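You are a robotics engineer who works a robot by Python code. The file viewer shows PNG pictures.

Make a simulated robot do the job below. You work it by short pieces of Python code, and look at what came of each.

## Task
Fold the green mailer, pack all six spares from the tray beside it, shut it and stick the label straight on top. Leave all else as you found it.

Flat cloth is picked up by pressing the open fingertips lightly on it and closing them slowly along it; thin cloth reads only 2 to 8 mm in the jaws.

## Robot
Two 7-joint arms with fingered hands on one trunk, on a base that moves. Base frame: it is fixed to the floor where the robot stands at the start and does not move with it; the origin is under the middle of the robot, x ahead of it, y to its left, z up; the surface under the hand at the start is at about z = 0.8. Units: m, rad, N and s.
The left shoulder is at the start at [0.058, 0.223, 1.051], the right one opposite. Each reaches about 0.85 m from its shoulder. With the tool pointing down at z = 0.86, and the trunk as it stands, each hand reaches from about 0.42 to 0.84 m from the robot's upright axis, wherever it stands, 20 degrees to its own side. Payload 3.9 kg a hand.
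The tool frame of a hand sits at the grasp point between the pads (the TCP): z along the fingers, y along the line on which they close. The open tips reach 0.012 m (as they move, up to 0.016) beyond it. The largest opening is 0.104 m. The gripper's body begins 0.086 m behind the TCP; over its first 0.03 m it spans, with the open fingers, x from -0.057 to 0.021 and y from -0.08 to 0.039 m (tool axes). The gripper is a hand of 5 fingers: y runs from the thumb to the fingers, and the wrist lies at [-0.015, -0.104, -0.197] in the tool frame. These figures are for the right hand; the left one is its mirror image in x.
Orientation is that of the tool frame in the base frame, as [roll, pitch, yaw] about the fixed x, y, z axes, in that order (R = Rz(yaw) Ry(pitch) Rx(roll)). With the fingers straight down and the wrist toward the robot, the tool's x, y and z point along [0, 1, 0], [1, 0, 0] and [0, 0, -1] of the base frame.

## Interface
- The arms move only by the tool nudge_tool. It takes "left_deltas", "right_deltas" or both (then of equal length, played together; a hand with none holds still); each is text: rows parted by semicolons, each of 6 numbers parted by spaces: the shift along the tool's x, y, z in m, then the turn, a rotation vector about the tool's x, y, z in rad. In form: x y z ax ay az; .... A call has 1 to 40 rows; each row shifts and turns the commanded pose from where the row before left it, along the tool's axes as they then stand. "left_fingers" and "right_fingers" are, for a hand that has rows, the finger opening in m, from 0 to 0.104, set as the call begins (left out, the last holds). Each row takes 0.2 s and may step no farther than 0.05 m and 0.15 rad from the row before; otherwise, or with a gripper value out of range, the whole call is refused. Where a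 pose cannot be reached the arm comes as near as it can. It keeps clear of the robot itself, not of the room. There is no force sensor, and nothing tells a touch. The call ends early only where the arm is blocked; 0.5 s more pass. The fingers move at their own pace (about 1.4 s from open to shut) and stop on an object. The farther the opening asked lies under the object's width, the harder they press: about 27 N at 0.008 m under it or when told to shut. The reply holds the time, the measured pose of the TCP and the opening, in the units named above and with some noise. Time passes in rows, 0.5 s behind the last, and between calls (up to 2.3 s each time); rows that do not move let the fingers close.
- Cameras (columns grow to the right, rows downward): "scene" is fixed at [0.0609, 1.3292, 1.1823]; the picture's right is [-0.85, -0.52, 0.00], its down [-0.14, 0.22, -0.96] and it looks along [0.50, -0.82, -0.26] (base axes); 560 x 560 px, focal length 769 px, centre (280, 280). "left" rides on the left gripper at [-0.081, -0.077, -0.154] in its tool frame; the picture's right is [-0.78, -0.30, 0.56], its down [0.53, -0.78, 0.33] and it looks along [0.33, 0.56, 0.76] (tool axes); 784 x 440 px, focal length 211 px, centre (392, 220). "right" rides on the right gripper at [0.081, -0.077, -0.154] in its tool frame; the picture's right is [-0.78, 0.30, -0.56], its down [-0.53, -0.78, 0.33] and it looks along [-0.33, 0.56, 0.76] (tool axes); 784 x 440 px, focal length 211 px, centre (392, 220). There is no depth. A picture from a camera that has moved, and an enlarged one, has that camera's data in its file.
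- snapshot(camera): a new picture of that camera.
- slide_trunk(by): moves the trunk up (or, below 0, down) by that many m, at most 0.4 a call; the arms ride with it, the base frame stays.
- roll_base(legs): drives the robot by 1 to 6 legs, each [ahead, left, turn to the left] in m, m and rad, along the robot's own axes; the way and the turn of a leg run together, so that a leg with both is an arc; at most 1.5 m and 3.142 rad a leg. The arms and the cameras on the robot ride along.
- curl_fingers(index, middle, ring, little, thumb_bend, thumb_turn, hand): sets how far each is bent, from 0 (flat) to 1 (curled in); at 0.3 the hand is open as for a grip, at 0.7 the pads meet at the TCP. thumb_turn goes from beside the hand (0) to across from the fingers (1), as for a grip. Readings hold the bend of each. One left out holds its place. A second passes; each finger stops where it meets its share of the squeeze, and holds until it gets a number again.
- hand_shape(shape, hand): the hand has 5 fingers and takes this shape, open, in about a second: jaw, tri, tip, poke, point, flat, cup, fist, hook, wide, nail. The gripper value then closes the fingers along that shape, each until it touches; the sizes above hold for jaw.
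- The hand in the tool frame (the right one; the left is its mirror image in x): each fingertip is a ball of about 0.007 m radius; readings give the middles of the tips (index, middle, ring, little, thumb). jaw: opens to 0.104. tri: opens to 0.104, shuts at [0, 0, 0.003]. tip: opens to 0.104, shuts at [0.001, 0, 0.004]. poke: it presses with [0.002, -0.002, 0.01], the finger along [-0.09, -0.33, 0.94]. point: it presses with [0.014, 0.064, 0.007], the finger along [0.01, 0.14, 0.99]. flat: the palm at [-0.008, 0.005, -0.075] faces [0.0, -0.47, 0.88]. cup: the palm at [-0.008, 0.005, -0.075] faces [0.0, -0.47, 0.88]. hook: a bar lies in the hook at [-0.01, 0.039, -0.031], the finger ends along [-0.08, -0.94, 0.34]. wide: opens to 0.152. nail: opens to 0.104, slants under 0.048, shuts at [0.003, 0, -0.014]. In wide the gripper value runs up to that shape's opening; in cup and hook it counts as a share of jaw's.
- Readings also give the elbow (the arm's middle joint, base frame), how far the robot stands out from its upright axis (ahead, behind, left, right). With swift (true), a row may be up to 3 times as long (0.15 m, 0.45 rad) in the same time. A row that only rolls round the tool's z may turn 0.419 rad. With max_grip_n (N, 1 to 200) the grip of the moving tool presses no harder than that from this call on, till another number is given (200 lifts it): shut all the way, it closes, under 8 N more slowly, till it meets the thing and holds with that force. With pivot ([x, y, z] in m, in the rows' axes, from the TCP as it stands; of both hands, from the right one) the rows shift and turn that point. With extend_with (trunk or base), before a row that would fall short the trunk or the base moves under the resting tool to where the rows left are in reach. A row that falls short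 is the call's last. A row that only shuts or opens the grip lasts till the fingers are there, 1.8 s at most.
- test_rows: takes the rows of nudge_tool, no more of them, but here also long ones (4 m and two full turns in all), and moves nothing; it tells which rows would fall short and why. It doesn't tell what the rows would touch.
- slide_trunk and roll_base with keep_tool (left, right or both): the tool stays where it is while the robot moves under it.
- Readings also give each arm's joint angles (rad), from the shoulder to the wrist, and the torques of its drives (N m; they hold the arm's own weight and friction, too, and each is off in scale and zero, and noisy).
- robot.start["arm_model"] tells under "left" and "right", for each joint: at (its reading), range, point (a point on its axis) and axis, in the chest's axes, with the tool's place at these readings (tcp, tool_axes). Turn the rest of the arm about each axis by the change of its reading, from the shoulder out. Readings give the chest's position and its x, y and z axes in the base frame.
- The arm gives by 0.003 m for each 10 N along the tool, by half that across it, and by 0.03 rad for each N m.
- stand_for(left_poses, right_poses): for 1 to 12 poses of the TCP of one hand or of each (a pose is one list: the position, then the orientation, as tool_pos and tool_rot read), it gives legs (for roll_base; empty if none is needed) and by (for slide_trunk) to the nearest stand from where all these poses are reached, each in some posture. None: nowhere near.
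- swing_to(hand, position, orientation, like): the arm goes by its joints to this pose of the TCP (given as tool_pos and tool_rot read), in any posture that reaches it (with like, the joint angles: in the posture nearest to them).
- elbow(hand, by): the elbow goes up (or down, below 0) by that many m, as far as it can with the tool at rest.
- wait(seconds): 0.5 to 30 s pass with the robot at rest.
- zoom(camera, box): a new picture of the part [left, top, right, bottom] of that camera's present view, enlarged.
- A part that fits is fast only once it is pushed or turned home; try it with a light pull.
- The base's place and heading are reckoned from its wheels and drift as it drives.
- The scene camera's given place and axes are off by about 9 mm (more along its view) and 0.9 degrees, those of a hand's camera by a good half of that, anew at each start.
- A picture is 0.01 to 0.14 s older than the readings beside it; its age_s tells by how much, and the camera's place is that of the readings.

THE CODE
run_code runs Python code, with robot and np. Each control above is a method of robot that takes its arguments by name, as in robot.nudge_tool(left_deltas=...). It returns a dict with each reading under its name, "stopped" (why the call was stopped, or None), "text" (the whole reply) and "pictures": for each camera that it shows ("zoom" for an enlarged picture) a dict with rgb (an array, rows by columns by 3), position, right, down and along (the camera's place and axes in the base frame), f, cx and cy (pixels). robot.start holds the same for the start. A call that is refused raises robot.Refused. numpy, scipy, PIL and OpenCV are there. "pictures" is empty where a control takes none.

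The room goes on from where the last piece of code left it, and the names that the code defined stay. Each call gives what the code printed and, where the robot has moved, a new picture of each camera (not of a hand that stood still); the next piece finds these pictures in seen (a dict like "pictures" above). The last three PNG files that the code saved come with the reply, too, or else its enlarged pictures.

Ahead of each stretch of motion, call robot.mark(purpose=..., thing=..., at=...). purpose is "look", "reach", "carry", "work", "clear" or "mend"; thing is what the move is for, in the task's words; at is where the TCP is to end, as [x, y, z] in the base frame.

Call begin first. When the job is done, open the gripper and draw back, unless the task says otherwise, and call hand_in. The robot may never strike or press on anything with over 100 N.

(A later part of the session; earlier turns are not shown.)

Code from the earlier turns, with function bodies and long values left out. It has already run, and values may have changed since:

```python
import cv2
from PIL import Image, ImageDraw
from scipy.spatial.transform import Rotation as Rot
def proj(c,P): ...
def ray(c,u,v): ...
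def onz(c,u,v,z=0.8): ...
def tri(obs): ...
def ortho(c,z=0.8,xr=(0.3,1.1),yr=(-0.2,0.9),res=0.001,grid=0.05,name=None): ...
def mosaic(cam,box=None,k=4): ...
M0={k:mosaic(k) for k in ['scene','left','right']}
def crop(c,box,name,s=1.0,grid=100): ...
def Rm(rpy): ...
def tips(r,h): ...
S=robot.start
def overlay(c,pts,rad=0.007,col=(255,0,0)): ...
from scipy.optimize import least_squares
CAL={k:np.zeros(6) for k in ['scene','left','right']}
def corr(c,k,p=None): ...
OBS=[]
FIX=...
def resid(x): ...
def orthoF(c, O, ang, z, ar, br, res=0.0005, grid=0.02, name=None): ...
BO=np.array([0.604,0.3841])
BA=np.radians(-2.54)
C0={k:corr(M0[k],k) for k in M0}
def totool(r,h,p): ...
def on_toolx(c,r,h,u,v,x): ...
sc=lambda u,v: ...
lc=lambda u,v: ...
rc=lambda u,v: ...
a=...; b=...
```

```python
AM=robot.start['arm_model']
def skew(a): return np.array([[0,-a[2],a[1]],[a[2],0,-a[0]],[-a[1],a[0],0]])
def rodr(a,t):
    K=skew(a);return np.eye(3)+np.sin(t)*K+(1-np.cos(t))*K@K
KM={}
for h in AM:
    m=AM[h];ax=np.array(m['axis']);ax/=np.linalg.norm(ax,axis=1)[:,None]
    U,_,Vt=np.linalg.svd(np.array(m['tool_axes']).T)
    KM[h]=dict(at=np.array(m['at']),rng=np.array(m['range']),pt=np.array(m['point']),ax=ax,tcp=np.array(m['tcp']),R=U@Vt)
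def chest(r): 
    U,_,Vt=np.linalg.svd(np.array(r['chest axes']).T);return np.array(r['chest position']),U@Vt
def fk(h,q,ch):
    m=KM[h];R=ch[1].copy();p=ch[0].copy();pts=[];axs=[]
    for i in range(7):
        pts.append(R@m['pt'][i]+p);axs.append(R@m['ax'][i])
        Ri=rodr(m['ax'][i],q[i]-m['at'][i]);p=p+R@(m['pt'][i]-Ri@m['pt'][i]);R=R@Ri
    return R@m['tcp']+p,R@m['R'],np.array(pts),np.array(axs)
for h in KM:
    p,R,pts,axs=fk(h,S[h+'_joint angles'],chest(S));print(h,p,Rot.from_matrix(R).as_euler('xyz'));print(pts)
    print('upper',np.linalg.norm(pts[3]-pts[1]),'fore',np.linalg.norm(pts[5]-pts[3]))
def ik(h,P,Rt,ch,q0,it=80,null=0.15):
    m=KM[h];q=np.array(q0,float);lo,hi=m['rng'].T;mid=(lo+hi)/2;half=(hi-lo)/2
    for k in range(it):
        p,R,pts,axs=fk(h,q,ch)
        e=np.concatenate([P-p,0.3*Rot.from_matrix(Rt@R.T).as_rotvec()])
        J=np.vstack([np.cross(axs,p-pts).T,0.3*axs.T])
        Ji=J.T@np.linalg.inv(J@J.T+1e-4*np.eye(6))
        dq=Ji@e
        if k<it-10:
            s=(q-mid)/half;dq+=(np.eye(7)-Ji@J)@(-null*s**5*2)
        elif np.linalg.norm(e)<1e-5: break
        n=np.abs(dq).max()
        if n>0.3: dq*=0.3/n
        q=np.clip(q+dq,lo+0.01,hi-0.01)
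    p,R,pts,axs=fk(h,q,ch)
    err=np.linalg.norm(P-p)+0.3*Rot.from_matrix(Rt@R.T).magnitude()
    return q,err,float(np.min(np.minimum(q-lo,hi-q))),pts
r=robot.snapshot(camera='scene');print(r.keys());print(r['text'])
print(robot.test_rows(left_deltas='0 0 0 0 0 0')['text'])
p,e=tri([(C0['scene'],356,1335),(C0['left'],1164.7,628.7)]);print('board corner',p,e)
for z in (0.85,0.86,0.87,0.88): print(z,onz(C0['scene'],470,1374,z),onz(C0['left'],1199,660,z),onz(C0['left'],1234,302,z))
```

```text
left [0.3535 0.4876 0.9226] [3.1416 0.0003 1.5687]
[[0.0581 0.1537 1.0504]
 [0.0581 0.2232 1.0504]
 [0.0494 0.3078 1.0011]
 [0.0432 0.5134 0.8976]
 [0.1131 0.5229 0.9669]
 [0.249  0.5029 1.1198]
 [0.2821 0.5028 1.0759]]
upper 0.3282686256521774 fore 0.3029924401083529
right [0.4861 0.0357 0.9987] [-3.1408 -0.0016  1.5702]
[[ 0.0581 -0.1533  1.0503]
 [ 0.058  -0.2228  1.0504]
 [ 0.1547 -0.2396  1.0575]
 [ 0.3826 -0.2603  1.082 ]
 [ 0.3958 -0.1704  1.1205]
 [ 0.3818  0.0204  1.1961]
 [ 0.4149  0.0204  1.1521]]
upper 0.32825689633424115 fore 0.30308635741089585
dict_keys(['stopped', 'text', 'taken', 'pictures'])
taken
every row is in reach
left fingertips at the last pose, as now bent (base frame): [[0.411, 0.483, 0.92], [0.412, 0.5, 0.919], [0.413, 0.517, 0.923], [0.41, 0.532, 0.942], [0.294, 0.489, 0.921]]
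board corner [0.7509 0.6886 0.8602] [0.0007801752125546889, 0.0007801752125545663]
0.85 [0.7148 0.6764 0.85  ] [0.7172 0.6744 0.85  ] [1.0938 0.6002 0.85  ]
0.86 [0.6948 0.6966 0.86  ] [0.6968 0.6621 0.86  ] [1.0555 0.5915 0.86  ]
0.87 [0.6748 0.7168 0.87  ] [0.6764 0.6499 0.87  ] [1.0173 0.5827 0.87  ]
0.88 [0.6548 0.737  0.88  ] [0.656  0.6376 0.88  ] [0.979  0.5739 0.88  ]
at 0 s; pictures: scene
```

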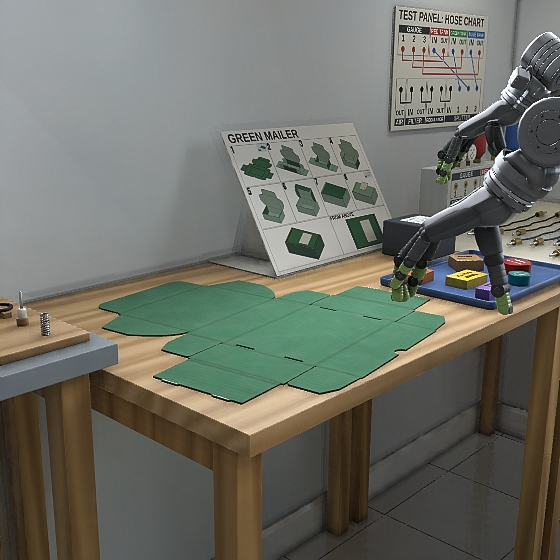

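```python
def Rz(t): return Rot.from_euler('z',t).as_matrix()
RN=np.array([[0,1,0],[1,0,0],[0,0,-1.]]).T
def ori(yaw=0,pitch=0,roll=0,ang=None):
    ang=BA if ang is None else ang
    # pitch>0: tool z leans toward tool +y ; roll>0: tool z leans toward tool +x
    return Rz(ang+np.radians(yaw))@RN@Rot.from_euler('x',-np.radians(pitch)).as_matrix()@Rot.from_euler('y',np.radians(roll)).as_matrix()
def B(a,b,z): 
    return np.array([BO[0]+a*np.cos(BA)-b*np.sin(BA),BO[1]+a*np.sin(BA)+b*np.cos(BA),0.8+z])
def toB(p):
    p=np.asarray(p,float);d=p[...,:2]-BO
    return np.stack([d[...,0]*np.cos(BA)+d[...,1]*np.sin(BA),-d[...,0]*np.sin(BA)+d[...,1]*np.cos(BA),p[...,2]-0.8],-1)
def chest_at(x,y,hd,dz):
    p,R=chest(S);Z=Rz(hd);return Z@(p-[0,0.0025,0])+[x,y,dz],Z@R
QL=np.array(S['left_joint angles']);QR=np.array(S['right_joint angles'])
QRn=QL*np.array([1,1,-1,1,-1,-1,-1])
keys=[('left','hold',B(-.015,.04,.012),ori(-90)),
('right','front0',B(-.19,.03,.011),ori(0)),('right','front1',B(-.1,.03,.05),ori(0,20)),
('right','wing',B(.24,-.215,.011),ori(90)),('right','wing60',B(.2,-.2,.011),ori(50,10)),
('right','earB',B(.09,-.2,.05),ori(90,25)),('right','earF',B(-.09,-.2,.05),ori(90,25)),
('right','side0',B(0,-.31,.011),ori(90)),('right','side1',B(0,-.1,.13),ori(90,20)),('right','side2',B(0,-.11,.03),ori(90))]
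for st in [(0,.39,BA,0),(0,.39,BA,.1),(0.05,.39,BA,.05),(0.05,.39,BA,.12),(0.1,.39,BA,.1),(0.1,.39,BA,.2)]:
    ch=chest_at(*st);print(st)
    for h,n,P,Rt in keys:
        out=[]
        for q0 in ([QL] if h=='left' else [QR,QRn]):
            q,e,m,pts=ik(h,P,Rt,ch,q0)
            out.append('e%.3f m%.2f el%s q%s'%(e,m,pts[3].round(2),q.round(1)))
        print('  ',n,' | '.join(out))
```

```text
1.3  1.5 -0.7  1.1  1.8]
   side0 e0.637 m0.01 el[0.36 0.05 1.02] q[ 1.6  0.3 -1.   0.2 -1.5  1.7 -3. ] | e0.000 m0.57 el[ 0.3  -0.05  1.02] q[ 1.6  0.7 -1.5  0.9 -1.   1.4  1.7]
   side1 e0.413 m0.01 el[0.36 0.08 0.97] q[ 1.4  0.3 -0.6  0.9 -1.5  1.6 -3. ] | e0.000 m0.80 el[ 0.33 -0.    1.05] q[ 1.7  0.5 -1.4  1.1 -0.8  1.2  2. ]
   side2 e0.415 m0.01 el[0.36 0.07 0.98] q[ 1.5  0.3 -1.   0.9 -1.5  1.5 -3. ] | e0.000 m0.79 el[0.34 0.02 1.03] q[ 1.7  0.5 -1.5  1.1 -1.1  1.2  2.1]
(0, 0.39, np.float64(-0.044331363000655974), 0.1)
   hold e0.000 m0.74 el[0.35 0.69 1.01] q[ 1.2  0.3 -1.1  1.   1.6 -1.3 -1.1]
   front0 e0.000 m0.46 el[0.38 0.15 1.14] q[ 1.7  0.1 -2.   1.9 -2.4  1.4 -1. ] | e0.000 m0.46 el[0.38 0.15 1.14] q[ 1.7  0.1 -2.   1.9 -2.4  1.4 -1. ]
   front1 e0.000 m0.27 el[0.38 0.16 1.17] q[ 1.8  0.  -2.2  1.9 -2.6  1.4 -0.9] | e0.000 m0.27 el[0.38 0.16 1.17] q[ 1.8  0.  -2.2  1.9 -2.6  1.4 -0.9]
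   wing e0.758 m0.10 el[0.36 0.09 1.07] q[ 1.5  0.2 -1.   0.3 -1.4  1.4 -2.9] | e0.191 m0.01 el[0.37 0.13 1.09] q[ 1.5  0.1 -1.2  0.  -1.3  1.4  1.4]
   wing60 e0.520 m0.07 el[0.36 0.11 1.06] q[ 1.4  0.2 -0.9  0.3 -1.5  1.  -2.9] | e0.079 m0.01 el[0.36 0.13 1.06] q[ 1.4  0.1 -1.1  0.  -1.1  0.9  1.8]
   earB e0.657 m0.01 el[0.35 0.08 1.06] q[ 1.4  0.3 -0.7  0.4 -1.4  1.5 -3. ] | e0.056 m0.04 el[0.36 0.09 1.08] q[ 1.5  0.2 -1.1  0.1 -0.9  1.6  1.3]
   earF e0.504 m0.01 el[0.25 0.02 0.94] q[ 0.9  0.4 -0.3  1.2 -1.5  1.6 -3. ] | e0.000 m0.89 el[ 0.23 -0.09  1.04] q[ 1.2  0.9 -1.2  1.4 -0.8  1.1  1.6]
   side0 e0.663 m0.01 el[0.35 0.05 1.07] q[ 1.4  0.3 -0.9  0.2 -1.5  1.5 -3. ] | e0.000 m0.64 el[ 0.3  -0.03  1.07] q[ 1.4  0.6 -1.4  0.7 -1.1  1.4  1.5]
   side1 e0.482 m0.01 el[0.35 0.08 1.04] q[ 1.3  0.2 -0.6  0.8 -1.5  1.5 -3. ] | e0.000 m0.86 el[0.33 0.   1.09] q[ 1.5  0.5 -1.3  1.  -0.9  1.1  1.9]
   side2 e0.486 m0.01 el[0.35 0.1  1.05] q[ 1.4  0.2 -1.   0.7 -1.5  1.4 -3. ] | e0.000 m0.81 el[0.34 0.04 1.07] q[ 1.4  0.4 -1.4  1.  -1.2  1.2  2. ]
(0.05, 0.39, np.float64(-0.044331363000655974), 0.05)
   hold e0.000 m0.76 el[0.39 0.74 0.98] q[ 1.3  0.5 -1.1  1.4  1.6 -1.3 -0.8]
   front0 e0.000 m0.38 el[0.42 0.17 1.15] q[ 1.9 -0.  -2.   2.1 -2.2  1.5 -0.9] | e0.000 m0.38 el[0.42 0.17 1.15] q[ 1.9 -0.  -2.   2.1 -2.2  1.5 -0.9]
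   front1 e0.000 m0.36 el[0.42 0.18 1.18] q[ 2.  -0.  -2.1  2.1 -2.4  1.5 -0.8] | e0.000 m0.36 el[0.42 0.18 1.18] q[ 2.  -0.  -2.1  2.1 -2.4  1.5 -0.8]
   wing e0.708 m0.01 el[0.42 0.13 1.07] q[ 1.6  0.1 -1.   0.  -1.5  1.5 -3. ] | e0.137 m0.31 el[0.41 0.09 1.05] q[ 1.5  0.2 -1.2  0.3 -1.3  1.4  1.6]
   wing60 e0.452 m0.01 el[0.42 0.1  1.04] q[ 1.5  0.2 -0.9  0.2 -1.5  1.  -3. ] | e0.002 m0.09 el[0.42 0.11 1.04] q[ 1.5  0.2 -1.2  0.1 -1.1  1.   1.9]
   earB e0.608 m0.01 el[0.4  0.06 1.02] q[ 1.4  0.3 -0.6  0.3 -1.4  1.6 -3. ] | e0.000 m0.34 el[0.4  0.04 1.03] q[ 1.5  0.4 -1.3  0.4 -0.8  1.5  1.4]
   earF e0.417 m0.01 el[0.26 0.01 0.86] q[ 0.7  0.5 -0.1  1.6 -1.5  1.7 -3. ] | e0.000 m0.86 el[ 0.24 -0.12  1.01] q[ 1.2  1.1 -1.2  1.7 -0.8  1.   1.8]
   side0 e0.534 m0.01 el[ 0.34 -0.03  0.99] q[ 1.3  0.6 -0.8  0.9 -1.5  1.6 -3. ] | e0.000 m0.69 el[ 0.3  -0.09  1.04] q[ 1.5  0.9 -1.4  1.2 -1.1  1.3  1.7]
   side1 e0.370 m0.01 el[0.37 0.04 0.95] q[ 1.2  0.4 -0.5  1.3 -1.5  1.6 -3. ] | e0.000 m0.96 el[ 0.35 -0.04  1.07] q[ 1.6  0.7 -1.4  1.4 -0.8  1.   2. ]
   side2 e0.367 m0.01 el[0.37 0.02 0.98] q[ 1.3  0.4 -1.   1.2 -1.5  1.4 -3. ] | e0.000 m0.81 el[ 0.37 -0.01  1.05] q[ 1.5  0.6 -1.5  1.4 -1.2  1.1  2.2]
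(0.05, 0.39, np.float64(-0.044331363000655974), 0.12)
   hold e0.000 m0.80 el[0.38 0.72 1.01] q[ 1.1  0.5 -1.1  1.3  1.5 -1.2 -0.9]
   front0 e0.000 m0.39 el[0.43 0.17 1.15] q[ 1.7 -0.  -2.1  2.  -2.4  1.5 -0.9] | e0.000 m0.39 el[0.43 0.17 1.15] q[ 1.7 -0.  -2.1  2.  -2.4  1.5 -0.9]
   front1 e0.000 m0.27 el[0.42 0.19 1.19] q[ 1.8 -0.1 -2.2  2.  -2.6  1.6 -0.8] | e0.000 m0.27 el[0.42 0.19 1.19] q[ 1.8 -0.1 -2.2  2.  -2.6  1.6 -0.8]
   wing e0.739 m0.01 el[0.42 0.13 1.11] q[ 1.5  0.1 -1.1  0.  -1.4  1.4 -3. ] | e0.145 m0.01 el[0.42 0.13 1.1 ] q[ 1.5  0.1 -1.2  0.  -1.3  1.4  1.4]
   wing60 e0.505 m0.01 el[0.41 0.12 1.09] q[ 1.4  0.1 -0.9  0.  -1.4  0.9 -3. ] | e0.024 m0.05 el[0.41 0.12 1.08] q[ 1.4  0.1 -1.2  0.1 -1.1  0.9  1.8]
   earB e0.701 m0.01 el[0.41 0.09 1.1 ] q[ 1.5  0.2 -0.6  0.  -1.4  1.6 -3. ] | e0.013 m0.01 el[0.41 0.09 1.08] q[ 1.4  0.2 -1.1  0.  -0.9  1.6  1.2]
   earF e0.485 m0.01 el[0.25 0.01 0.93] q[ 0.7  0.5 -0.2  1.4 -1.5  1.6 -3. ] | e0.000 m0.97 el[ 0.24 -0.11  1.05] q[ 1.   1.  -1.1  1.5 -0.8  1.   1.6]
   side0 e0.608 m0.01 el[0.36 0.   1.05] q[ 1.3  0.5 -0.9  0.6 -1.5  1.5 -3. ] | e0.000 m0.75 el[ 0.31 -0.07  1.07] q[ 1.3  0.8 -1.3  1.1 -1.1  1.3  1.6]
   side1 e0.420 m0.01 el[0.35 0.05 1.  ] q[ 1.1  0.4 -0.6  1.2 -1.5  1.5 -3. ] | e0.000 m0.99 el[ 0.35 -0.04  1.09] q[ 1.4  0.7 -1.4  1.3 -0.9  1.   1.9]
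   side2 e0.409 m0.01 el[0.37 0.03 1.03] q[ 1.2  0.4 -1.1  1.1 -1.6  1.3 -3. ] | e0.000 m0.89 el[ 0.36 -0.    1.07] q[ 1.4  0.5 -1.4  1.3 -1.3  1.1  2.1]
(0.1, 0.39, np.float64(-0.044331363000655974), 0.1)
   hold e0.000 m0.83 el[0.41 0.76 0.99] q[ 1.1  0.6 -1.1  1.6  1.5 -1.2 -0.8]
   front0 e0.000 m0.28 el[0.47 0.2  1.15] q[ 1.8 -0.1 -2.1  2.2 -2.3  1.6 -0.7] | e0.000 m0.28 el[0.47 0.2  1.15] q[ 1.8 -0.1 -2.1  2.2 -2.3  1.6 -0.7]
   front1 e0.000 m0.24 el[0.47 0.22 1.19] q[ 1.9 -0.2 -2.2  2.1 -2.5  1.7 -0.6] | e0.000 m0.24 el[0.47 0.22 1.19] q[ 1.9 -0.2 -2.2  2.1 -2.5  1.7 -0.6]
   wing e0.698 m0.01 el[0.47 0.13 1.09] q[ 1.5  0.1 -1.   0.1 -1.4  1.4 -3. ] | e0.094 m0.31 el[0.46 0.08 1.07] q[ 1.5  0.3 -1.2  0.3 -1.3  1.4  1.5]
   wing60 e0.391 m0.01 el[0.43 0.05 1.03] q[ 1.3  0.4 -0.9  0.6 -1.6  0.9 -3. ] | e0.000 m0.76 el[0.42 0.01 1.06] q[ 1.4  0.5 -1.5  0.8 -1.1  0.7  2.2]
   earB e0.666 m0.01 el[0.45 0.07 1.06] q[ 1.4  0.3 -0.6  0.2 -1.4  1.6 -3. ] | e0.000 m0.69 el[ 0.4  -0.02  1.04] q[ 1.3  0.6 -1.3  0.8 -0.8  1.3  1.5]
   earF e0.439 m0.01 el[0.26 0.   0.88] q[ 0.5  0.5 -0.1  1.7 -1.5  1.7 -3. ] | e0.000 m0.73 el[ 0.25 -0.13  1.04] q[ 0.9  1.1 -1.1  1.8 -0.8  1.   1.7]
   side0 e0.512 m0.01 el[ 0.34 -0.06  1.  ] q[ 1.   0.7 -0.7  1.2 -1.5  1.5 -3. ] | e0.000 m0.80 el[ 0.31 -0.11  1.06] q[ 1.3  1.  -1.3  1.4 -1.2  1.2  1.8]
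   side1 e0.356 m0.01 el[0.37 0.02 0.96] q[ 1.   0.4 -0.5  1.5 -1.5  1.5 -3. ] | e0.000 m0.91 el[ 0.37 -0.07  1.09] q[ 1.5  0.8 -1.4  1.6 -0.9  0.9  2. ]
   side2 e0.341 m0.01 el[ 0.39 -0.01  1.01] q[ 1.2  0.6 -1.1  1.5 -1.6  1.2 -3. ] | e0.000 m0.72 el[ 0.39 -0.04  1.06] q[ 1.4  0.7 -1.4  1.6 -1.4  1.   2.3]
(0.1, 0.39, np.float64(-0.044331363000655974), 0.2)
   hold e0.000 m0.86 el[0.39 0.73 1.04] q[ 0.9  0.5 -1.   1.4  1.4 -1.1 -1. ]
   front0 e0.000 m0.26 el[0.46 0.19 1.15] q[ 1.5 -0.1 -2.3  2.  -2.6  1.6 -0.8] | e0.000 m0.26 el[0.46 0.19 1.15] q[ 1.5 -0.1 -2.3  2.  -2.6  1.6 -0.8]
   front1 e0.000 m0.14 el[0.47 0.22 1.19] q[ 1.6 -0.2 -2.4  1.9 -2.7  1.7 -0.6] | e0.000 m0.14 el[0.47 0.22 1.19] q[ 1.6 -0.2 -2.4  1.9 -2.7  1.7 -0.6]
   wing e0.714 m0.07 el[0.44 0.09 1.13] q[ 1.3  0.2 -1.1  0.3 -1.4  1.3 -2.9] | e0.119 m0.01 el[0.46 0.13 1.14] q[ 1.4  0.1 -1.1  0.  -1.3  1.3  1.3]
   wing60 e0.521 m0.01 el[0.44 0.1  1.11] q[ 1.3  0.2 -0.8  0.2 -1.5  0.9 -3. ] | e0.000 m0.13 el[0.44 0.11 1.11] q[ 1.3  0.2 -1.2  0.2 -1.   0.8  1.7]
   earB e0.688 m0.01 el[0.42 0.06 1.1 ] q[ 1.2  0.3 -0.6  0.3 -1.4  1.5 -3. ] | e0.000 m0.34 el[0.42 0.04 1.1 ] q[ 1.2  0.4 -1.2  0.4 -0.8  1.4  1.2]
   earF e0.544 m0.01 el[0.25 0.01 0.98] q[ 0.5  0.5 -0.2  1.4 -1.5  1.5 -3. ] | e0.000 m0.95 el[ 0.25 -0.11  1.09] q[ 0.8  1.  -1.1  1.6 -0.9  1.   1.5]
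   side0 e0.613 m0.01 el[ 0.36 -0.02  1.08] q[ 1.   0.6 -0.8  0.8 -1.5  1.4 -3. ] | e0.000 m0.87 el[ 0.32 -0.08  1.11] q[ 1.1  0.9 -1.2  1.2 -1.2  1.1  1.6]
   side1 e0.438 m0.01 el[0.35 0.03 1.03] q[ 0.9  0.4 -0.6  1.4 -1.6  1.4 -3. ] | e0.000 m1.03 el[ 0.36 -0.05  1.13] q[ 1.2  0.7 -1.3  1.5 -1.   0.9  1.9]
   side2 e0.410 m0.01 el[0.38 0.01 1.08] q[ 1.1  0.5 -1.2  1.3 -1.6  1.1 -3. ] | e0.000 m0.88 el[ 0.38 -0.01  1.1 ] q[ 1.1  0.6 -1.3  1.4 -1.5  1.   2.1]
at 0 s; pictures: none, as the robot has not moved
```

```python
def brief(r):
    print('t',r['time'],'stopped',r['stopped'])
    for h in ('left','right'):
        if h+'_tool_pos' in r:
            print(h,np.array(r[h+'_tool_pos']),np.array(r[h+'_tool_rot']),'w',r[h+'_gripper_width'],'q',np.array(r[h+'_joint angles']).round(2),'el',np.array(r[h+'_elbow']).round(2))
robot.mark(purpose='reach',thing='green mailer',at=[0.59,0.43,0.95])
r=robot.roll_base(legs=[[0.03,0.42,np.radians(-4)]])
brief(r)
r=robot.slide_trunk(by=0.09)
print(r['text'])
LAST=r
```

```text
t 2.9 stopped None
left [0.4288 0.8772 0.9221] [-3.139 -0.001  1.506] w 0.1036 q [-0.01  1.04  0.92  2.11  1.28 -1.77  0.1 ] el [0.12 0.92 0.9 ]
right [0.5323 0.4185 0.9978] [-3.139  0.002  1.508] w 0.1038 q [ 1.81  0.17 -1.18  1.77 -2.1   1.91 -1.75] el [0.41 0.13 1.08]
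time: 4.6
left_tool_pos: [0.428, 0.8789, 1.0115]
left_tool_rot: [-3.14, -0.001, 1.506]
left_gripper_width: 0.1036
left_shape: jaw
left_bend: [0.3, 0.3, 0.3, 0.3, 0.3, 0.97]
left_fingertips: [[-0.007, 0.0581, 0.0026], [0.0113, 0.0599, 0.0036], [0.0284, 0.0606, 0.0006], [0.0429, 0.0562, -0.0191], [0.0002, -0.0592, 0.0019]]
left_joint angles: [0.04, 1.038, 0.74, 2.051, 1.203, -1.754, 0.093]
left_joint torques: [6.31, 13.46, 4.13, 1.99, -0.04, 0.61, 0.04]
left_elbow: [0.1167, 0.9199, 0.9912]
right_tool_pos: [0.533, 0.419, 1.0863]
right_tool_rot: [-3.132, 0.001, 1.506]
right_gripper_width: 0.1038
right_shape: jaw
right_bend: [0.3, 0.3, 0.3, 0.3, 0.3, 0.97]
right_fingertips: [[0.0059, 0.0578, 0.0029], [-0.0113, 0.0586, 0.0041], [-0.0281, 0.0594, 0.0002], [-0.0428, 0.0568, -0.0192], [0.0005, -0.0593, 0.0016]]
right_joint angles: [1.899, 0.22, -1.445, 1.669, -1.925, 1.644, -1.728]
right_joint torques: [17.81, 0.12, 7.62, -1.23, -0.61, 0.0, -0.04]
right_elbow: [0.3657, 0.1169, 1.2359]
trunk travel left (down, up): [-0.265, 0.126]
robot x, y, heading: [0.0442, 0.4155, -0.062]
stands out: [0.564, 0.387, 0.583, 0.331]
chest position: [0.0334, 0.4162, 1.1484]
chest axes: [[0.9961, -0.0625, -0.0616], [0.0625, 0.998, -0.0022], [0.0616, -0.0017, 0.9981]]
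at 5 s; pictures: scene, right, left
```

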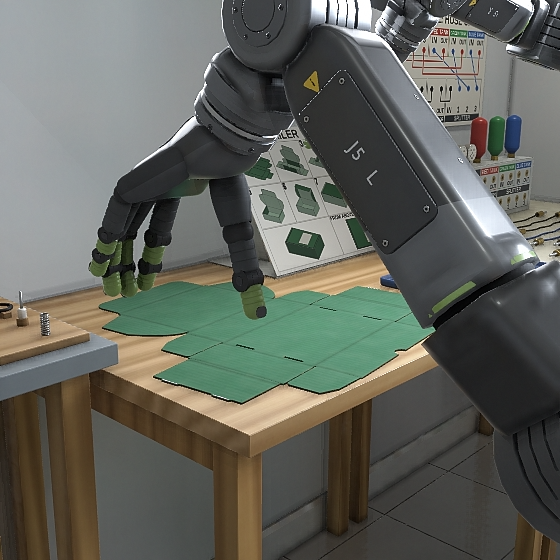

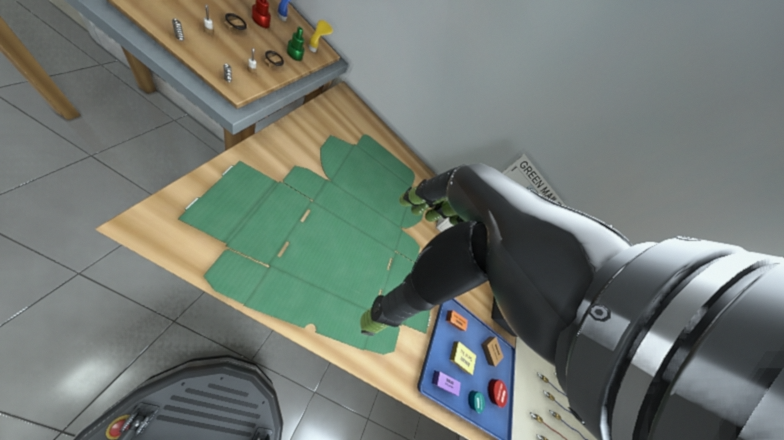

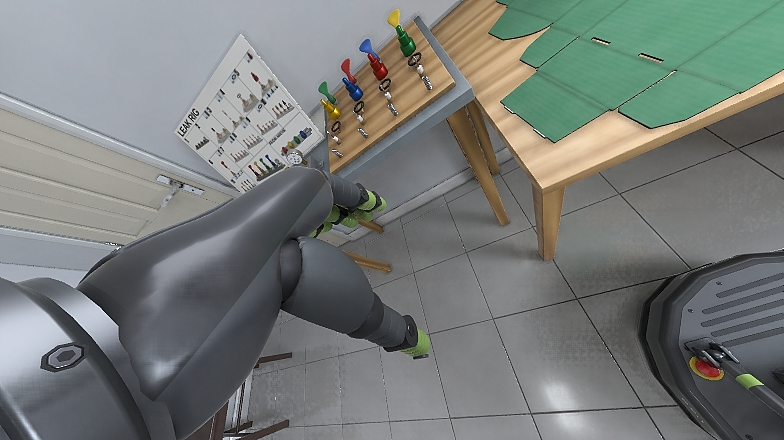

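```python
mm=0.001
def _m(P): return [(a,-b) for a,b in P][::-1]
arc=[(-147.3+11*np.sin(t),11*np.cos(t)) for t in np.linspace(0,np.pi,7)]
ear=[(76.3,115.5),(79.5,119),(79.5,183),(83,187.5),(129,187.5),(142.3,162),(145.2,115.5)]
wing=[(149.5,107),(151,115),(156,126),(165,137),(178,148),(195,159.5),(212,169),(269,169),(289.5,107)]
tk=[(296.5,102.5),(341,102.5),(351,100),(358,93),(361.5,82)]
inner=[(-73.5,196),(-71,265),(-55,265),(-53,268),(-27,268),(-25,265),(25,265),(27,268),(53,268),(55,265),(71,265),(73.5,196)]
PAN={'base':(None,None,[(-76.3,-118.5),(-76.3,118.5),(76.3,118.5),(76.3,-118.5)]),
'F':('base',((-76.3,0),(0,1)),[(-76.3,-115.5),(-76.3,115.5),(-147.3,115.5)]+arc+[(-147.3,-115.5)]),
'K':('base',((76.3,0),(0,-1)),[(76.3,-115.5),(76.3,115.5),(147,115.5),(147,-115.5)]),
'L':('K',((147,0),(0,-1)),[(147,-107),(147,107),(296.5,107),(296.5,-107)]),
'T':('L',((296.5,0),(0,-1)),tk+_m(tk))}
for s,n in ((1,'L'),(-1,'R')):
    f=(lambda P:P) if s>0 else _m
    PAN['eK'+n]=('K',((0,s*115.5),(s,0)),f(ear))
    PAN['eF'+n]=('F',((0,s*115.5),(s,0)),f([(-a,b) for a,b in ear]))
    PAN['W'+n]=('L',((0,s*107),(s,0)),f(wing))
    PAN['S'+n]=('base',((0,s*118.5),(s,0)),f([(-78.3,118.5),(-78.3,189.7),(78.3,189.7),(78.3,118.5)]))
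    PAN['R'+n]=('S'+n,((0,s*189.7),(s,0)),f([(-73.5,189.7),(-73.5,196),(73.5,196),(73.5,189.7)]))
    PAN['I'+n]=('R'+n,((0,s*196),(s,0)),f(inner))
ZM=0.0012
def panelT(ang):
    T={'base':(np.eye(3),np.zeros(3))}
    for n,(par,hg,_) in PAN.items():
        if par is None: continue
        p=np.array([hg[0][0]*mm,hg[0][1]*mm,ZM]);Rr=rodr(np.array([*hg[1],0.]),np.radians(ang.get(n,0)))
        R0,t0=T[par];T[n]=(R0@Rr,t0+R0@(p-Rr@p))
    return T
def b2w(P,pose=None):
    O,A=(BO,BA) if pose is None else (pose[:2],pose[2])
    return np.asarray(P)@Rz(A).T+[O[0],O[1],0.8]
def ppt(n,a,b,ang,dz=0.0015,pose=None):
    R,t=panelT(ang)[n];return b2w(R@np.array([a*mm,b*mm,ZM+dz])+t,pose)
def polys(ang,pose=None,dz=0.0015):
    T=panelT(ang);out={}
    for n,(_,_,P) in PAN.items():
        Q=np.array([[a*mm,b*mm,ZM+dz] for a,b in P]);out[n]=b2w(Q@T[n][0].T+T[n][1],pose)
    for i,(sa,sb) in enumerate([(1,1),(1,-1),(-1,1),(-1,-1)]):
        out['slot%d'%i]=b2w(np.array([[sa*a*mm,sb*b*mm,ZM+0.0015] for a,b in [(25,109.5),(56,109.5),(56,114),(25,114)]]),pose)
    return out
def drawbox(c,ang,pose=None,dz=0.0015,col=(255,60,60),only=None):
    d=dict(c);im=c['rgb'].copy()
    for n,Q in polys(ang,pose,dz).items():
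        if only and n not in only: continue
        for p,q in zip(Q,np.roll(Q,-1,0)):
            zp,zq=(p-c['position'])@c['along'],(q-c['position'])@c['along']
            if zp<0.02 and zq<0.02: continue
            if zp<0.02: p=p+(q-p)*(0.02-zp)/(zq-zp)
            if zq<0.02: q=q+(p-q)*(0.02-zq)/(zp-zq)
            u,v=((proj(c,p)-0.5)*16).astype(int),((proj(c,q)-0.5)*16).astype(int)
            cv2.line(im,tuple(map(int,u)),tuple(map(int,v)),col,1,cv2.LINE_AA,4)
    d['rgb']=im;return d
def shot(cam,box=None):
    p=robot.snapshot(camera=cam)['pictures'][cam] if box is None else robot.zoom(camera=cam,box=box)['pictures']['zoom']
    return corr(p,cam)
def mos(cam,box,k=4): return corr(mosaic(cam,box,k),cam)
def save(c,name,s=1,grid=100): crop(c,[0,0,c['rgb'].shape[1],c['rgb'].shape[0]],name,s,grid)
M1={'right':mosaic('right',[160,110,552,440],4),'left':mosaic('left',[392,0,784,220],4),'scene':mosaic('scene',[0,0,280,420],4)}
save(drawbox(corr(M1['right'],'right'),{}),'a.png')
save(drawbox(corr(M1['left'],'left'),{}),'b.png')
crop(overlay(corr(M1['scene'],'scene'),tips(LAST,'left')),[300,850,1120,1400],'c.png',1.5,50)
```

```text
at 5 s; pictures: a.png, b.png, c.png
```

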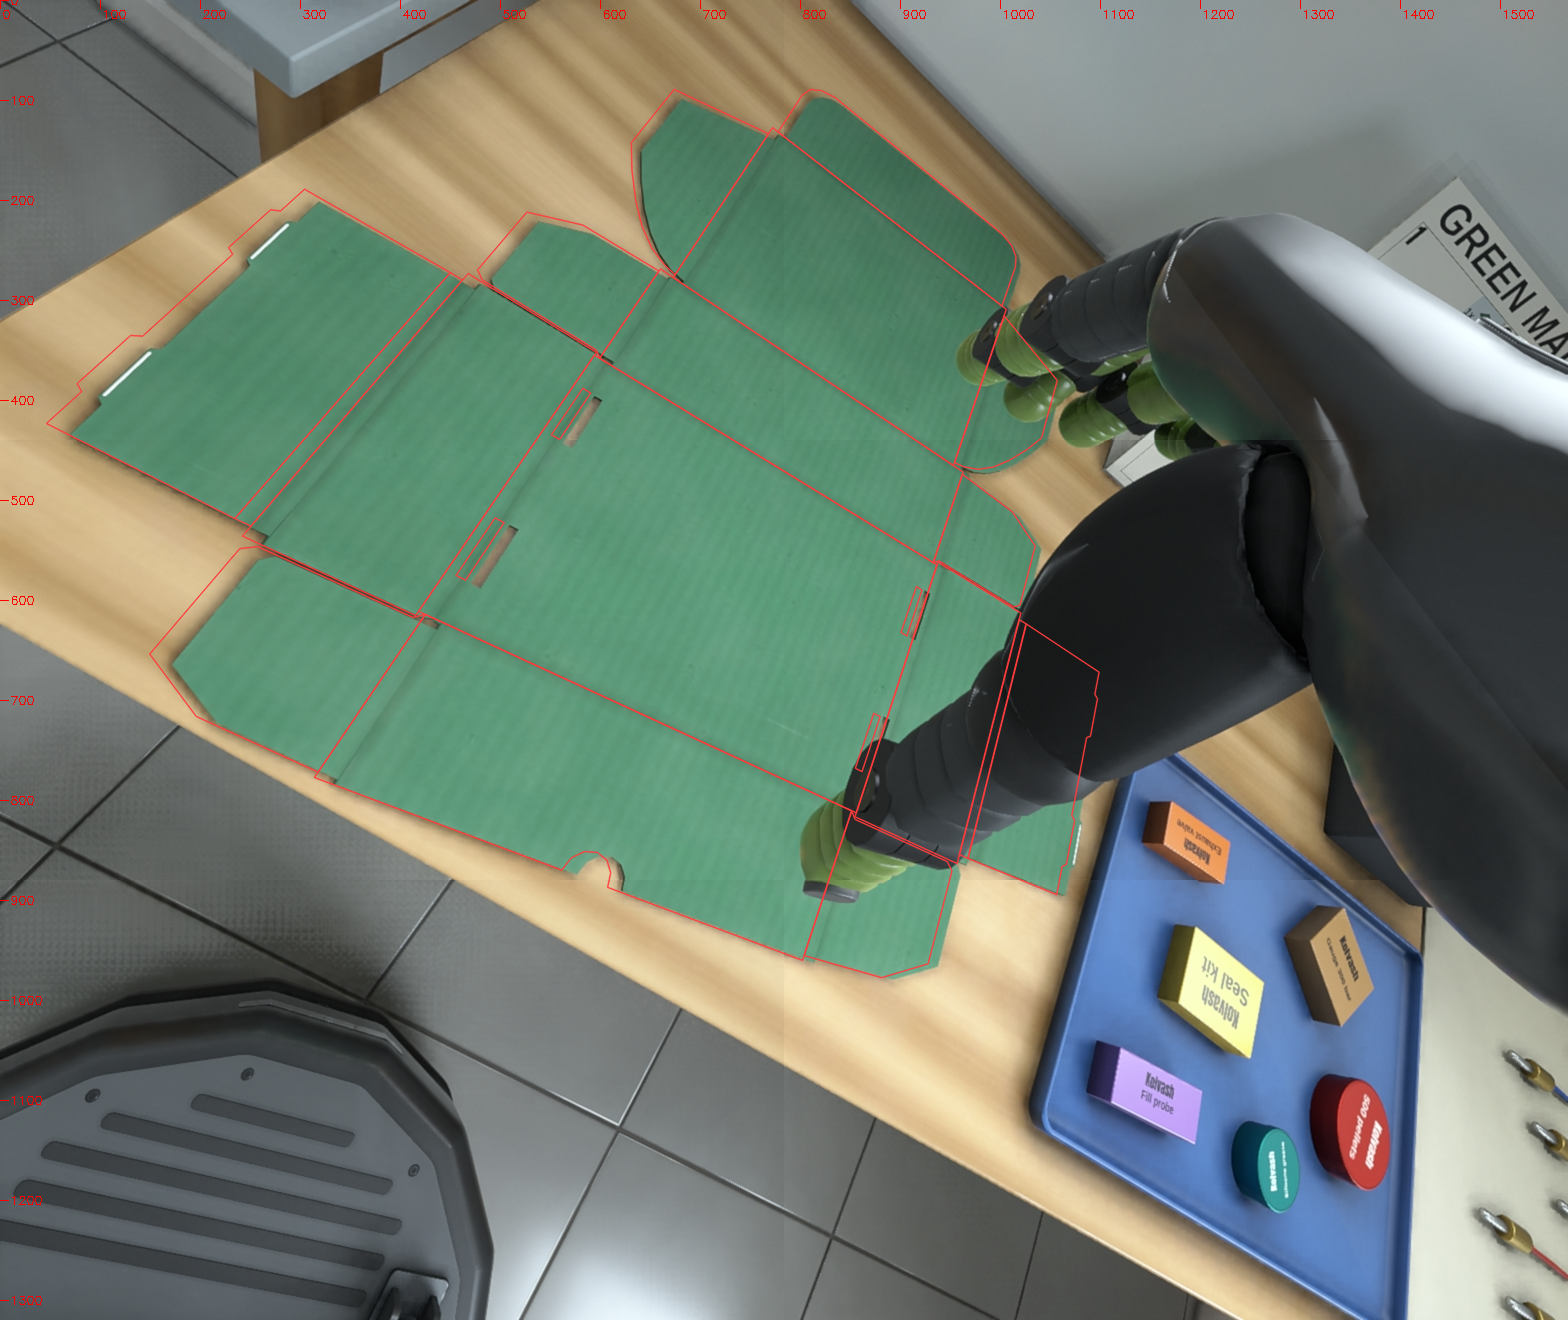

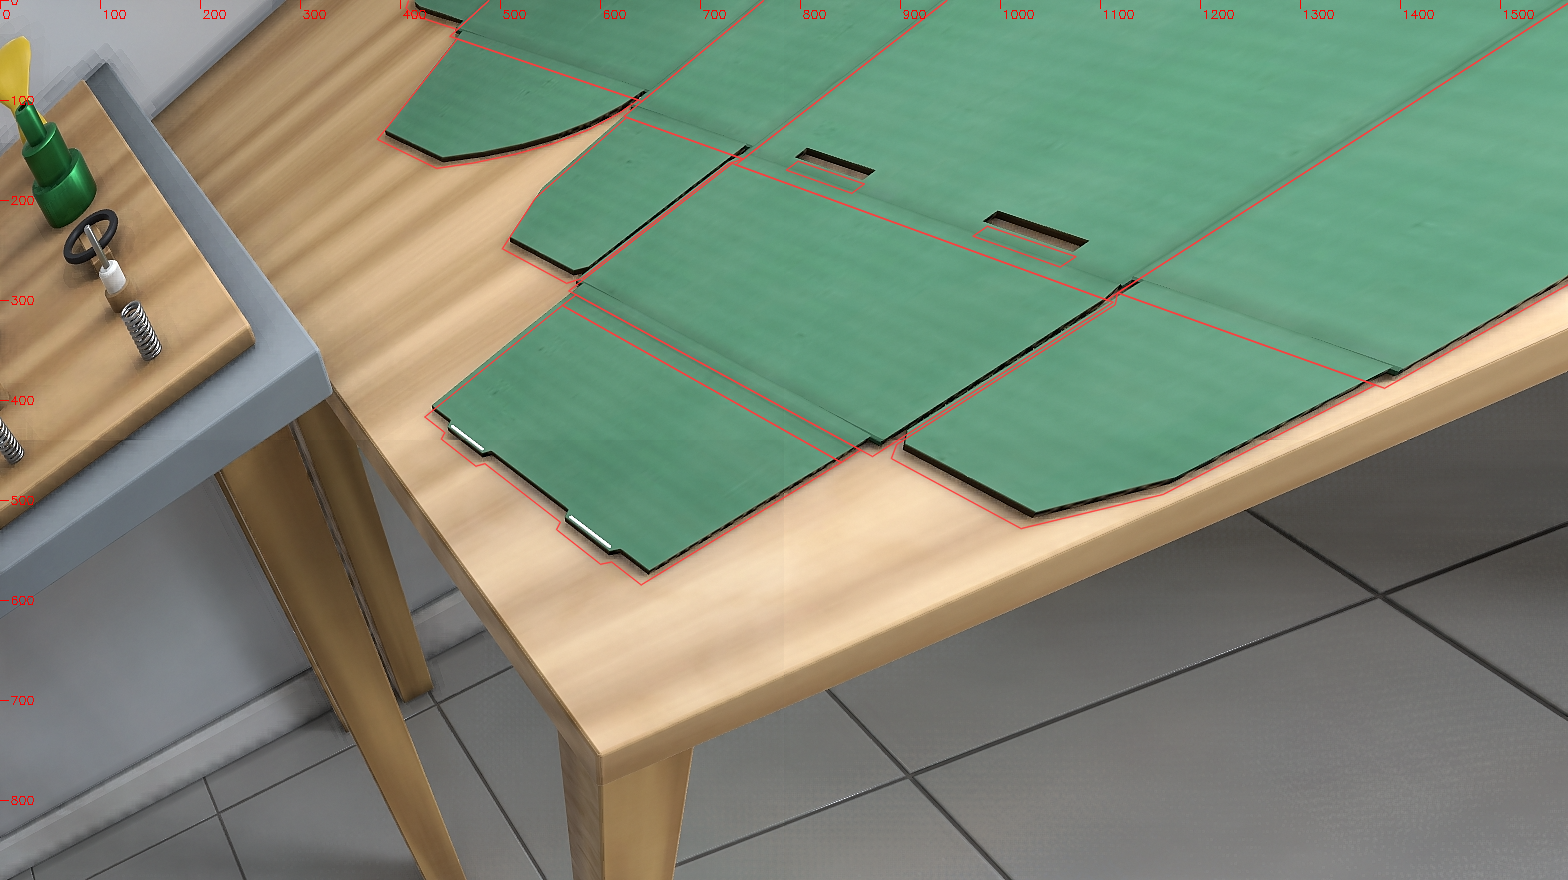

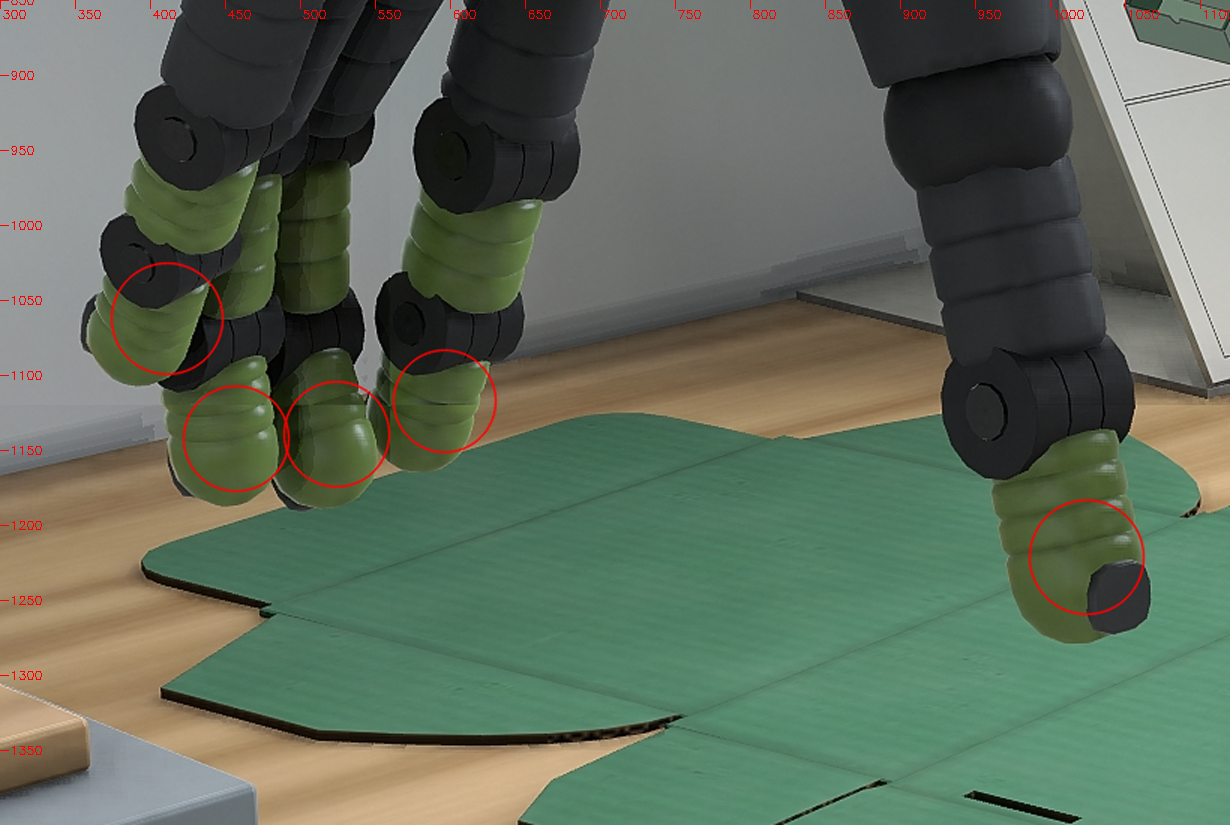

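```python
MP={'A':(-129,-187.5),'B':(-142.3,-162),'C':(-147.3,-115.5),'D':(129,-187.5),'E':(269,-169),'F':(71,-265),'G':(-71,-265),'H':(269,169),'I':(129,187.5),'J':(-129,187.5),'K':(-147.3,115.5),
'srf':(-40.5,-111.75),'srb':(40.5,-111.75),'slf':(-40.5,111.75),'slb':(40.5,111.75),'GL':(-71,265),'FL':(71,265),'BL':(-142.3,162)}
VIEWS=[] # (cam, raw picture, stand, [(name,uv)], [(worldpt,uv,sigma)])
for k in M0: VIEWS.append((k,M0[k],0,[(n,u) for n,kk,c,u in OBS if kk==k],[(p,u,s) for kk,c,p,u,s in FIX if kk==k]))
o=lambda d:[(n,np.array(u)+0.5) for n,u in d.items()]
VIEWS.append(('right',M1['right'],1,o({'GL':(70,435),'FL':(321,203),'J':(172,664),'BL':(217,724),'K':(331,782),'I':(541,222),'H':(683,97),'slb':(582,421),'slf':(494,556),'G':(1065,896),'A':(938,966),'B':(893,981)}),[]))
VIEWS.append(('left',M1['left'],1,o({'GL':(649,568),'FL':(432,407),'J':(1037,511),'K':(1397,371),'I':(511,237),'H':(386,130),'slb':(835,167),'slf':(1036,232)}),[]))
T1=tips(LAST,'left')
SFIX1=[(T1[0],(584,1130)),(T1[1],(517.3,1153.3)),(T1[2],(451.3,1151.3)),(T1[3],(393,1074)),(T1[4],(1015.3,1238))]
def unpack(x):
    return {k:x[6*i:6*i+6] for i,k in enumerate(CAL)},x[18:21],x[21:24],x[24],x[25],x[26:29],x[29:].reshape(-1,6)
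def resid2(x):
    cal,p0,p1,zt,scl,dt,pv=unpack(x);r=[];j=0
    for k,c,st,ob,fx in VIEWS:
        cc=corr(c,k,cal[k]);cf=cc
        if k!='scene': cc=corr(cc,k,pv[j]);r+=list(pv[j]/[.0006,.0006,.0006,.002,.002,.002]);j+=1
        for n,u in ob:
            P=b2w([MP[n][0]*mm*scl,MP[n][1]*mm*scl,zt],(p0,p1)[st]);r+=list((proj(cc,P)-u)/2.0)
        for p,u,s in fx: r+=list((proj(cf,p)-u)/s)
    cs=corr(M1['scene'],'scene',cal['scene'])
    for p,u in SFIX1:
        q=(p+dt-[p1[0],p1[1],0.8])@Rz(p1[2]);r+=list((proj(cs,b2w(q,p0))-u)/4)
    r+=list(dt/0.0008)
    for k in CAL: r+=list(cal[k]/((1 if k=='scene' else 0.6)*np.array([.009,.009,.018,.016,.016,.016])))
    return np.array(r)
x0=np.concatenate([CAL[k] for k in CAL]+[[*BO,BA],[*BO,BA],[0.0027,1],np.zeros(3),np.zeros(24)])
sol=least_squares(resid2,x0,x_scale=0.01);sd=np.sqrt(np.diag(np.linalg.inv(sol.jac.T@sol.jac)))
cal,p0,p1,zt,scl,dt,pv=unpack(sol.x)
print(cal,p0,p1,zt,scl,dt,pv,sep='\n');print(sd[18:26]);print(np.abs(sol.fun).max(),np.sqrt(np.mean(sol.fun**2)))
```

```text
{'scene': array([-0.0055,  0.0075,  0.0052,  0.0033, -0.0148, -0.0105]), 'left': array([-0.0008,  0.0016,  0.0185,  0.0018,  0.0027, -0.0049]), 'right': array([-0.0046,  0.0086,  0.0023,  0.0008,  0.0015, -0.001 ])}
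[ 0.6039  0.3842 -0.0425]
[ 0.6046  0.3781 -0.0463]
0.003003133182207631
0.9975880992281377
[-0.      0.     -0.0005]
[[-0.0001  0.0001  0.0002 -0.0003 -0.0009 -0.0001]
 [-0.      0.0003 -0.     -0.0006 -0.0001 -0.0009]
 [ 0.0003 -0.0003  0.      0.0009  0.0008  0.0009]
 [ 0.0001  0.0003 -0.0001 -0.0003  0.0011 -0.0001]]
[0.0008 0.0009 0.0021 0.0013 0.0014 0.0026 0.0008 0.0025]
1.714209552262014 0.5269548476154065
at 5 s; pictures: none, as the robot has not moved
```

```python
for k in CAL: CAL[k]=cal[k].copy()
POSE0=p0.copy()
BO=p1[:2].copy();BA=float(p1[2])
DR=dict(th=p1[2]-p0[2],t=np.r_[p1[:2],0]-Rz(p1[2]-p0[2])@np.r_[p0[:2],0])
_corr=corr
def cor(c,k):
    d=_corr(c,k)
    if k=='scene':
        Z=Rz(DR['th']);d['position']=Z@d['position']+DR['t']
        for a in ('right','down','along'): d[a]=Z@d[a]
    return d
def shot(cam,box=None):
    p=robot.snapshot(camera=cam)['pictures'][cam] if box is None else robot.zoom(camera=cam,box=box)['pictures']['zoom']
    return cor(p,cam)
def mos(cam,box,k=4): return cor(mosaic(cam,box,k),cam)
from scipy.interpolate import CubicSpline,PchipInterpolator
from scipy.spatial.transform import RotationSpline,Slerp
def meas(r,h): return np.array(r[h+'_tool_pos']),Rm(r[h+'_tool_rot'])
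CMD={h:meas(LAST,h) for h in ('left','right')}
def path(p0,ways,n=None,v=0.035,w=0.12,ease=(1,1)):
    """smooth path from pose p0 through the ways; returns n poses"""
    P=[p0]+list(ways)
    d=[max(np.linalg.norm(b[0]-a[0])/v,Rot.from_matrix(a[1].T@b[1]).magnitude()/w,1e-3) for a,b in zip(P,P[1:])]
    s=np.r_[0,np.cumsum(d)]
    pos=PchipInterpolator(s,np.array([p[0] for p in P]));sl=Slerp(s,Rot.from_matrix([p[1] for p in P]))
    if n is None: n=int(np.ceil(s[-1]+0.8*sum(ease)))
    sp=np.ones(n)
    if n>=4:
        if ease[0]: sp[0]=0.45;sp[1]=0.85
        if ease[1]: sp[-1]=0.35;sp[-2]=0.75
    t=np.minimum(np.cumsum(sp)/sp.sum()*s[-1],s[-1])
    return [(pos(x),sl(x).as_matrix()) for x in t]
def rows(p0,poses):
    out=[];p,R=p0
    for P,Q in poses:
        d=np.round(R.T@(P-p),6);a=np.round(Rot.from_matrix(R.T@Q).as_rotvec(),6)
        out.append(' '.join('%.6f'%x for x in np.r_[d,a]));p=p+R@d;R=R@Rot.from_rotvec(a).as_matrix()
    return '; '.join(out)
def _args(left,right):
    n=max(len(left or []),len(right or []));kw={}
    for h,ps in (('left',left),('right',right)):
        if ps: kw[h+'_deltas']=rows(CMD[h],list(ps)+[ps[-1]]*(n-len(ps)))
    return kw
def test(left=None,right=None):
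    r=robot.test_rows(**_args(left,right));print(r['text']);return r
def report(r):
    print('t',r['time'],'stopped',r['stopped'])
    for h in ('left','right'):
        p,R=meas(r,h)
        print(h,'B',(toB(p)*1000).round(1),'err mm',((toB(p)-toB(CMD[h][0]))*1000).round(1),'rot',Rot.from_matrix(CMD[h][1].T@R).as_rotvec().round(3),'w',r[h+'_gripper_width'],'q',np.array(r[h+'_joint angles']).round(2),'el',np.array(r[h+'_elbow']).round(2))
        print('   bend',r[h+'_bend'],'tipsB',(toB(tips(r,h))*1000).round(1).tolist())
def go(left=None,right=None,**kw):
    global LAST
    r=robot.nudge_tool(**_args(left,right),**kw);LAST=r
    for h,ps in (('left',left),('right',right)):
        if ps: CMD[h]=ps[-1]
    report(r)
    extra=[l for l in r['text'].split('\n') if not l.startswith(('time','left_','right_','trunk travel','robot x','stands out','chest'))]
    if extra: print('EXTRA',extra)
    return r
def eul(R): return Rot.from_matrix(R).as_euler('xyz').tolist()
ch=chest(LAST)
Pt,Rt=B(-0.205,0.02,0.06),ori(0)
qa=np.array(LAST['right_joint angles'])
for seed in ([1.7,0.1,-2.0,1.9,0.74,-1.4,2.14],[1.3,0.4,-1.0,2.0,1.2,-1.8,1.4],[0.8,0.2,-0.4,2.0,1.2,-1.8,1.0]):
    qb,e,m,pts=ik('right',Pt,Rt,ch,seed,null=0.02);print(qb.round(2),e,m,pts[3],pts[5])
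qb,e,m,pts=ik('right',Pt,Rt,ch,[1.3,0.4,-1.0,2.0,1.2,-1.8,1.4],null=0.05)
for s in np.linspace(0,1,9): print(fk('right',qa+(qb-qa)*s,ch)[0])
test(right=path(CMD['right'],[(Pt,Rt)]))
```

```text
[ 1.63  0.21 -1.89  2.18  0.79 -1.59  2.05] 7.368187461996557e-08 0.3365462885728552 [0.3783 0.1174 1.1394] [0.2957 0.3973 1.0573]
[ 1.36  0.27 -1.66  2.18  0.64 -1.78  1.83] 8.069906715148543e-08 0.22727848531071815 [0.3619 0.1015 1.0584] [0.2957 0.3973 1.0573]
[ 1.    0.25 -1.36  2.18  0.37 -1.96  1.49] 1.0377590298140515e-07 0.04550775955451636 [0.317  0.1108 0.9606] [0.2957 0.3973 1.0573]
[0.5316 0.4182 1.0877]
[0.4545 0.5261 1.0608]
[0.3878 0.5993 1.0919]
[0.3749 0.6337 1.1394]
[0.411  0.6365 1.1522]
[0.4575 0.6142 1.1084]
[0.4774 0.5689 1.0226]
[0.4561 0.4997 0.9282]
[0.4008 0.4075 0.86  ]
every row is in reach
right fingertips at the last pose, as now bent (base frame): [[0.459, 0.41, 0.859], [0.46, 0.393, 0.858], [0.459, 0.376, 0.862], [0.456, 0.361, 0.881], [0.342, 0.409, 0.859]]
at 5 s; pictures: scene
```

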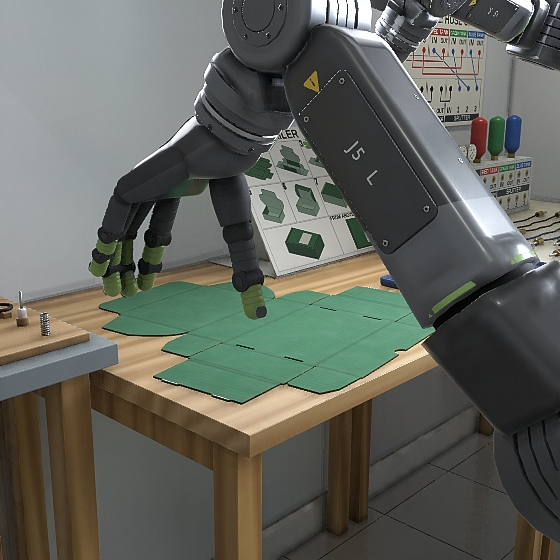

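```python
def swing(h,P,R,like=None):
    global LAST
    kw={} if like is None else dict(like=[float(x) for x in like])
    r=robot.swing_to(hand=h,position=[float(x) for x in P],orientation=eul(R),**kw);LAST=r;CMD[h]=(np.array(P),R);report(r);return r
Pt,Rt=B(-0.2,0.02,0.085),ori(0)
robot.mark(purpose='reach',thing='front wall of the green mailer',at=Pt.tolist())
try:
    r=swing('right',Pt,Rt,like=[1.55,0.25,-1.8,2.18,0.75,-1.65,2.0]);print(r['text'][:300])
except robot.Refused as e: print('refused',e)
```

```text
t 10.0 stopped None
left B [-199.   492.9  211.7] err mm [0.6 0.8 0.2] rot [-0.003 -0.002 -0.001] w 0.1036 q [ 0.04  1.03  0.74  2.05  1.2  -1.75  0.09] el [0.11 0.92 0.99]
   bend [0.3, 0.3, 0.3, 0.3, 0.3, 0.97] tipsB [[-141.1, 484.9, 209.2], [-138.9, 503.2, 208.2], [-137.9, 520.3, 211.2], [-142.1, 534.9, 230.8], [-258.2, 494.2, 209.7]]
right B [-200.    21.4   84.6] err mm [-0.   1.4 -0.4] rot [-0.005  0.001 -0.   ] w 0.1039 q [ 1.53  0.26 -1.73  2.18  0.78 -1.7   1.91] el [0.37 0.1  1.11]
   bend [0.3, 0.3, 0.3, 0.3, 0.3, 0.97] tipsB [[-142.2, 27.3, 82.0], [-141.4, 10.1, 80.8], [-140.1, -6.3, 85.2], [-143.3, -21.4, 104.0], [-259.3, 21.9, 82.7]]
time: 10.0
left_tool_pos: [0.4286, 0.8797, 1.0117]
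left_tool_rot: [3.14, 0.001, 1.507]
left_gripper_width: 0.1036
left_shape: jaw
left_bend: [0.3, 0.3, 0.3, 0.3, 0.3, 0.97]
left_fingertips: [[-0.007, 0.0581, 0.0026], [0.0113, 0.0599, 0.0036], [0.0284, 0.0606, 0.0006], [0.0429, 0.0562, -0.0191], [0.0
at 10 s; pictures: scene, right
```

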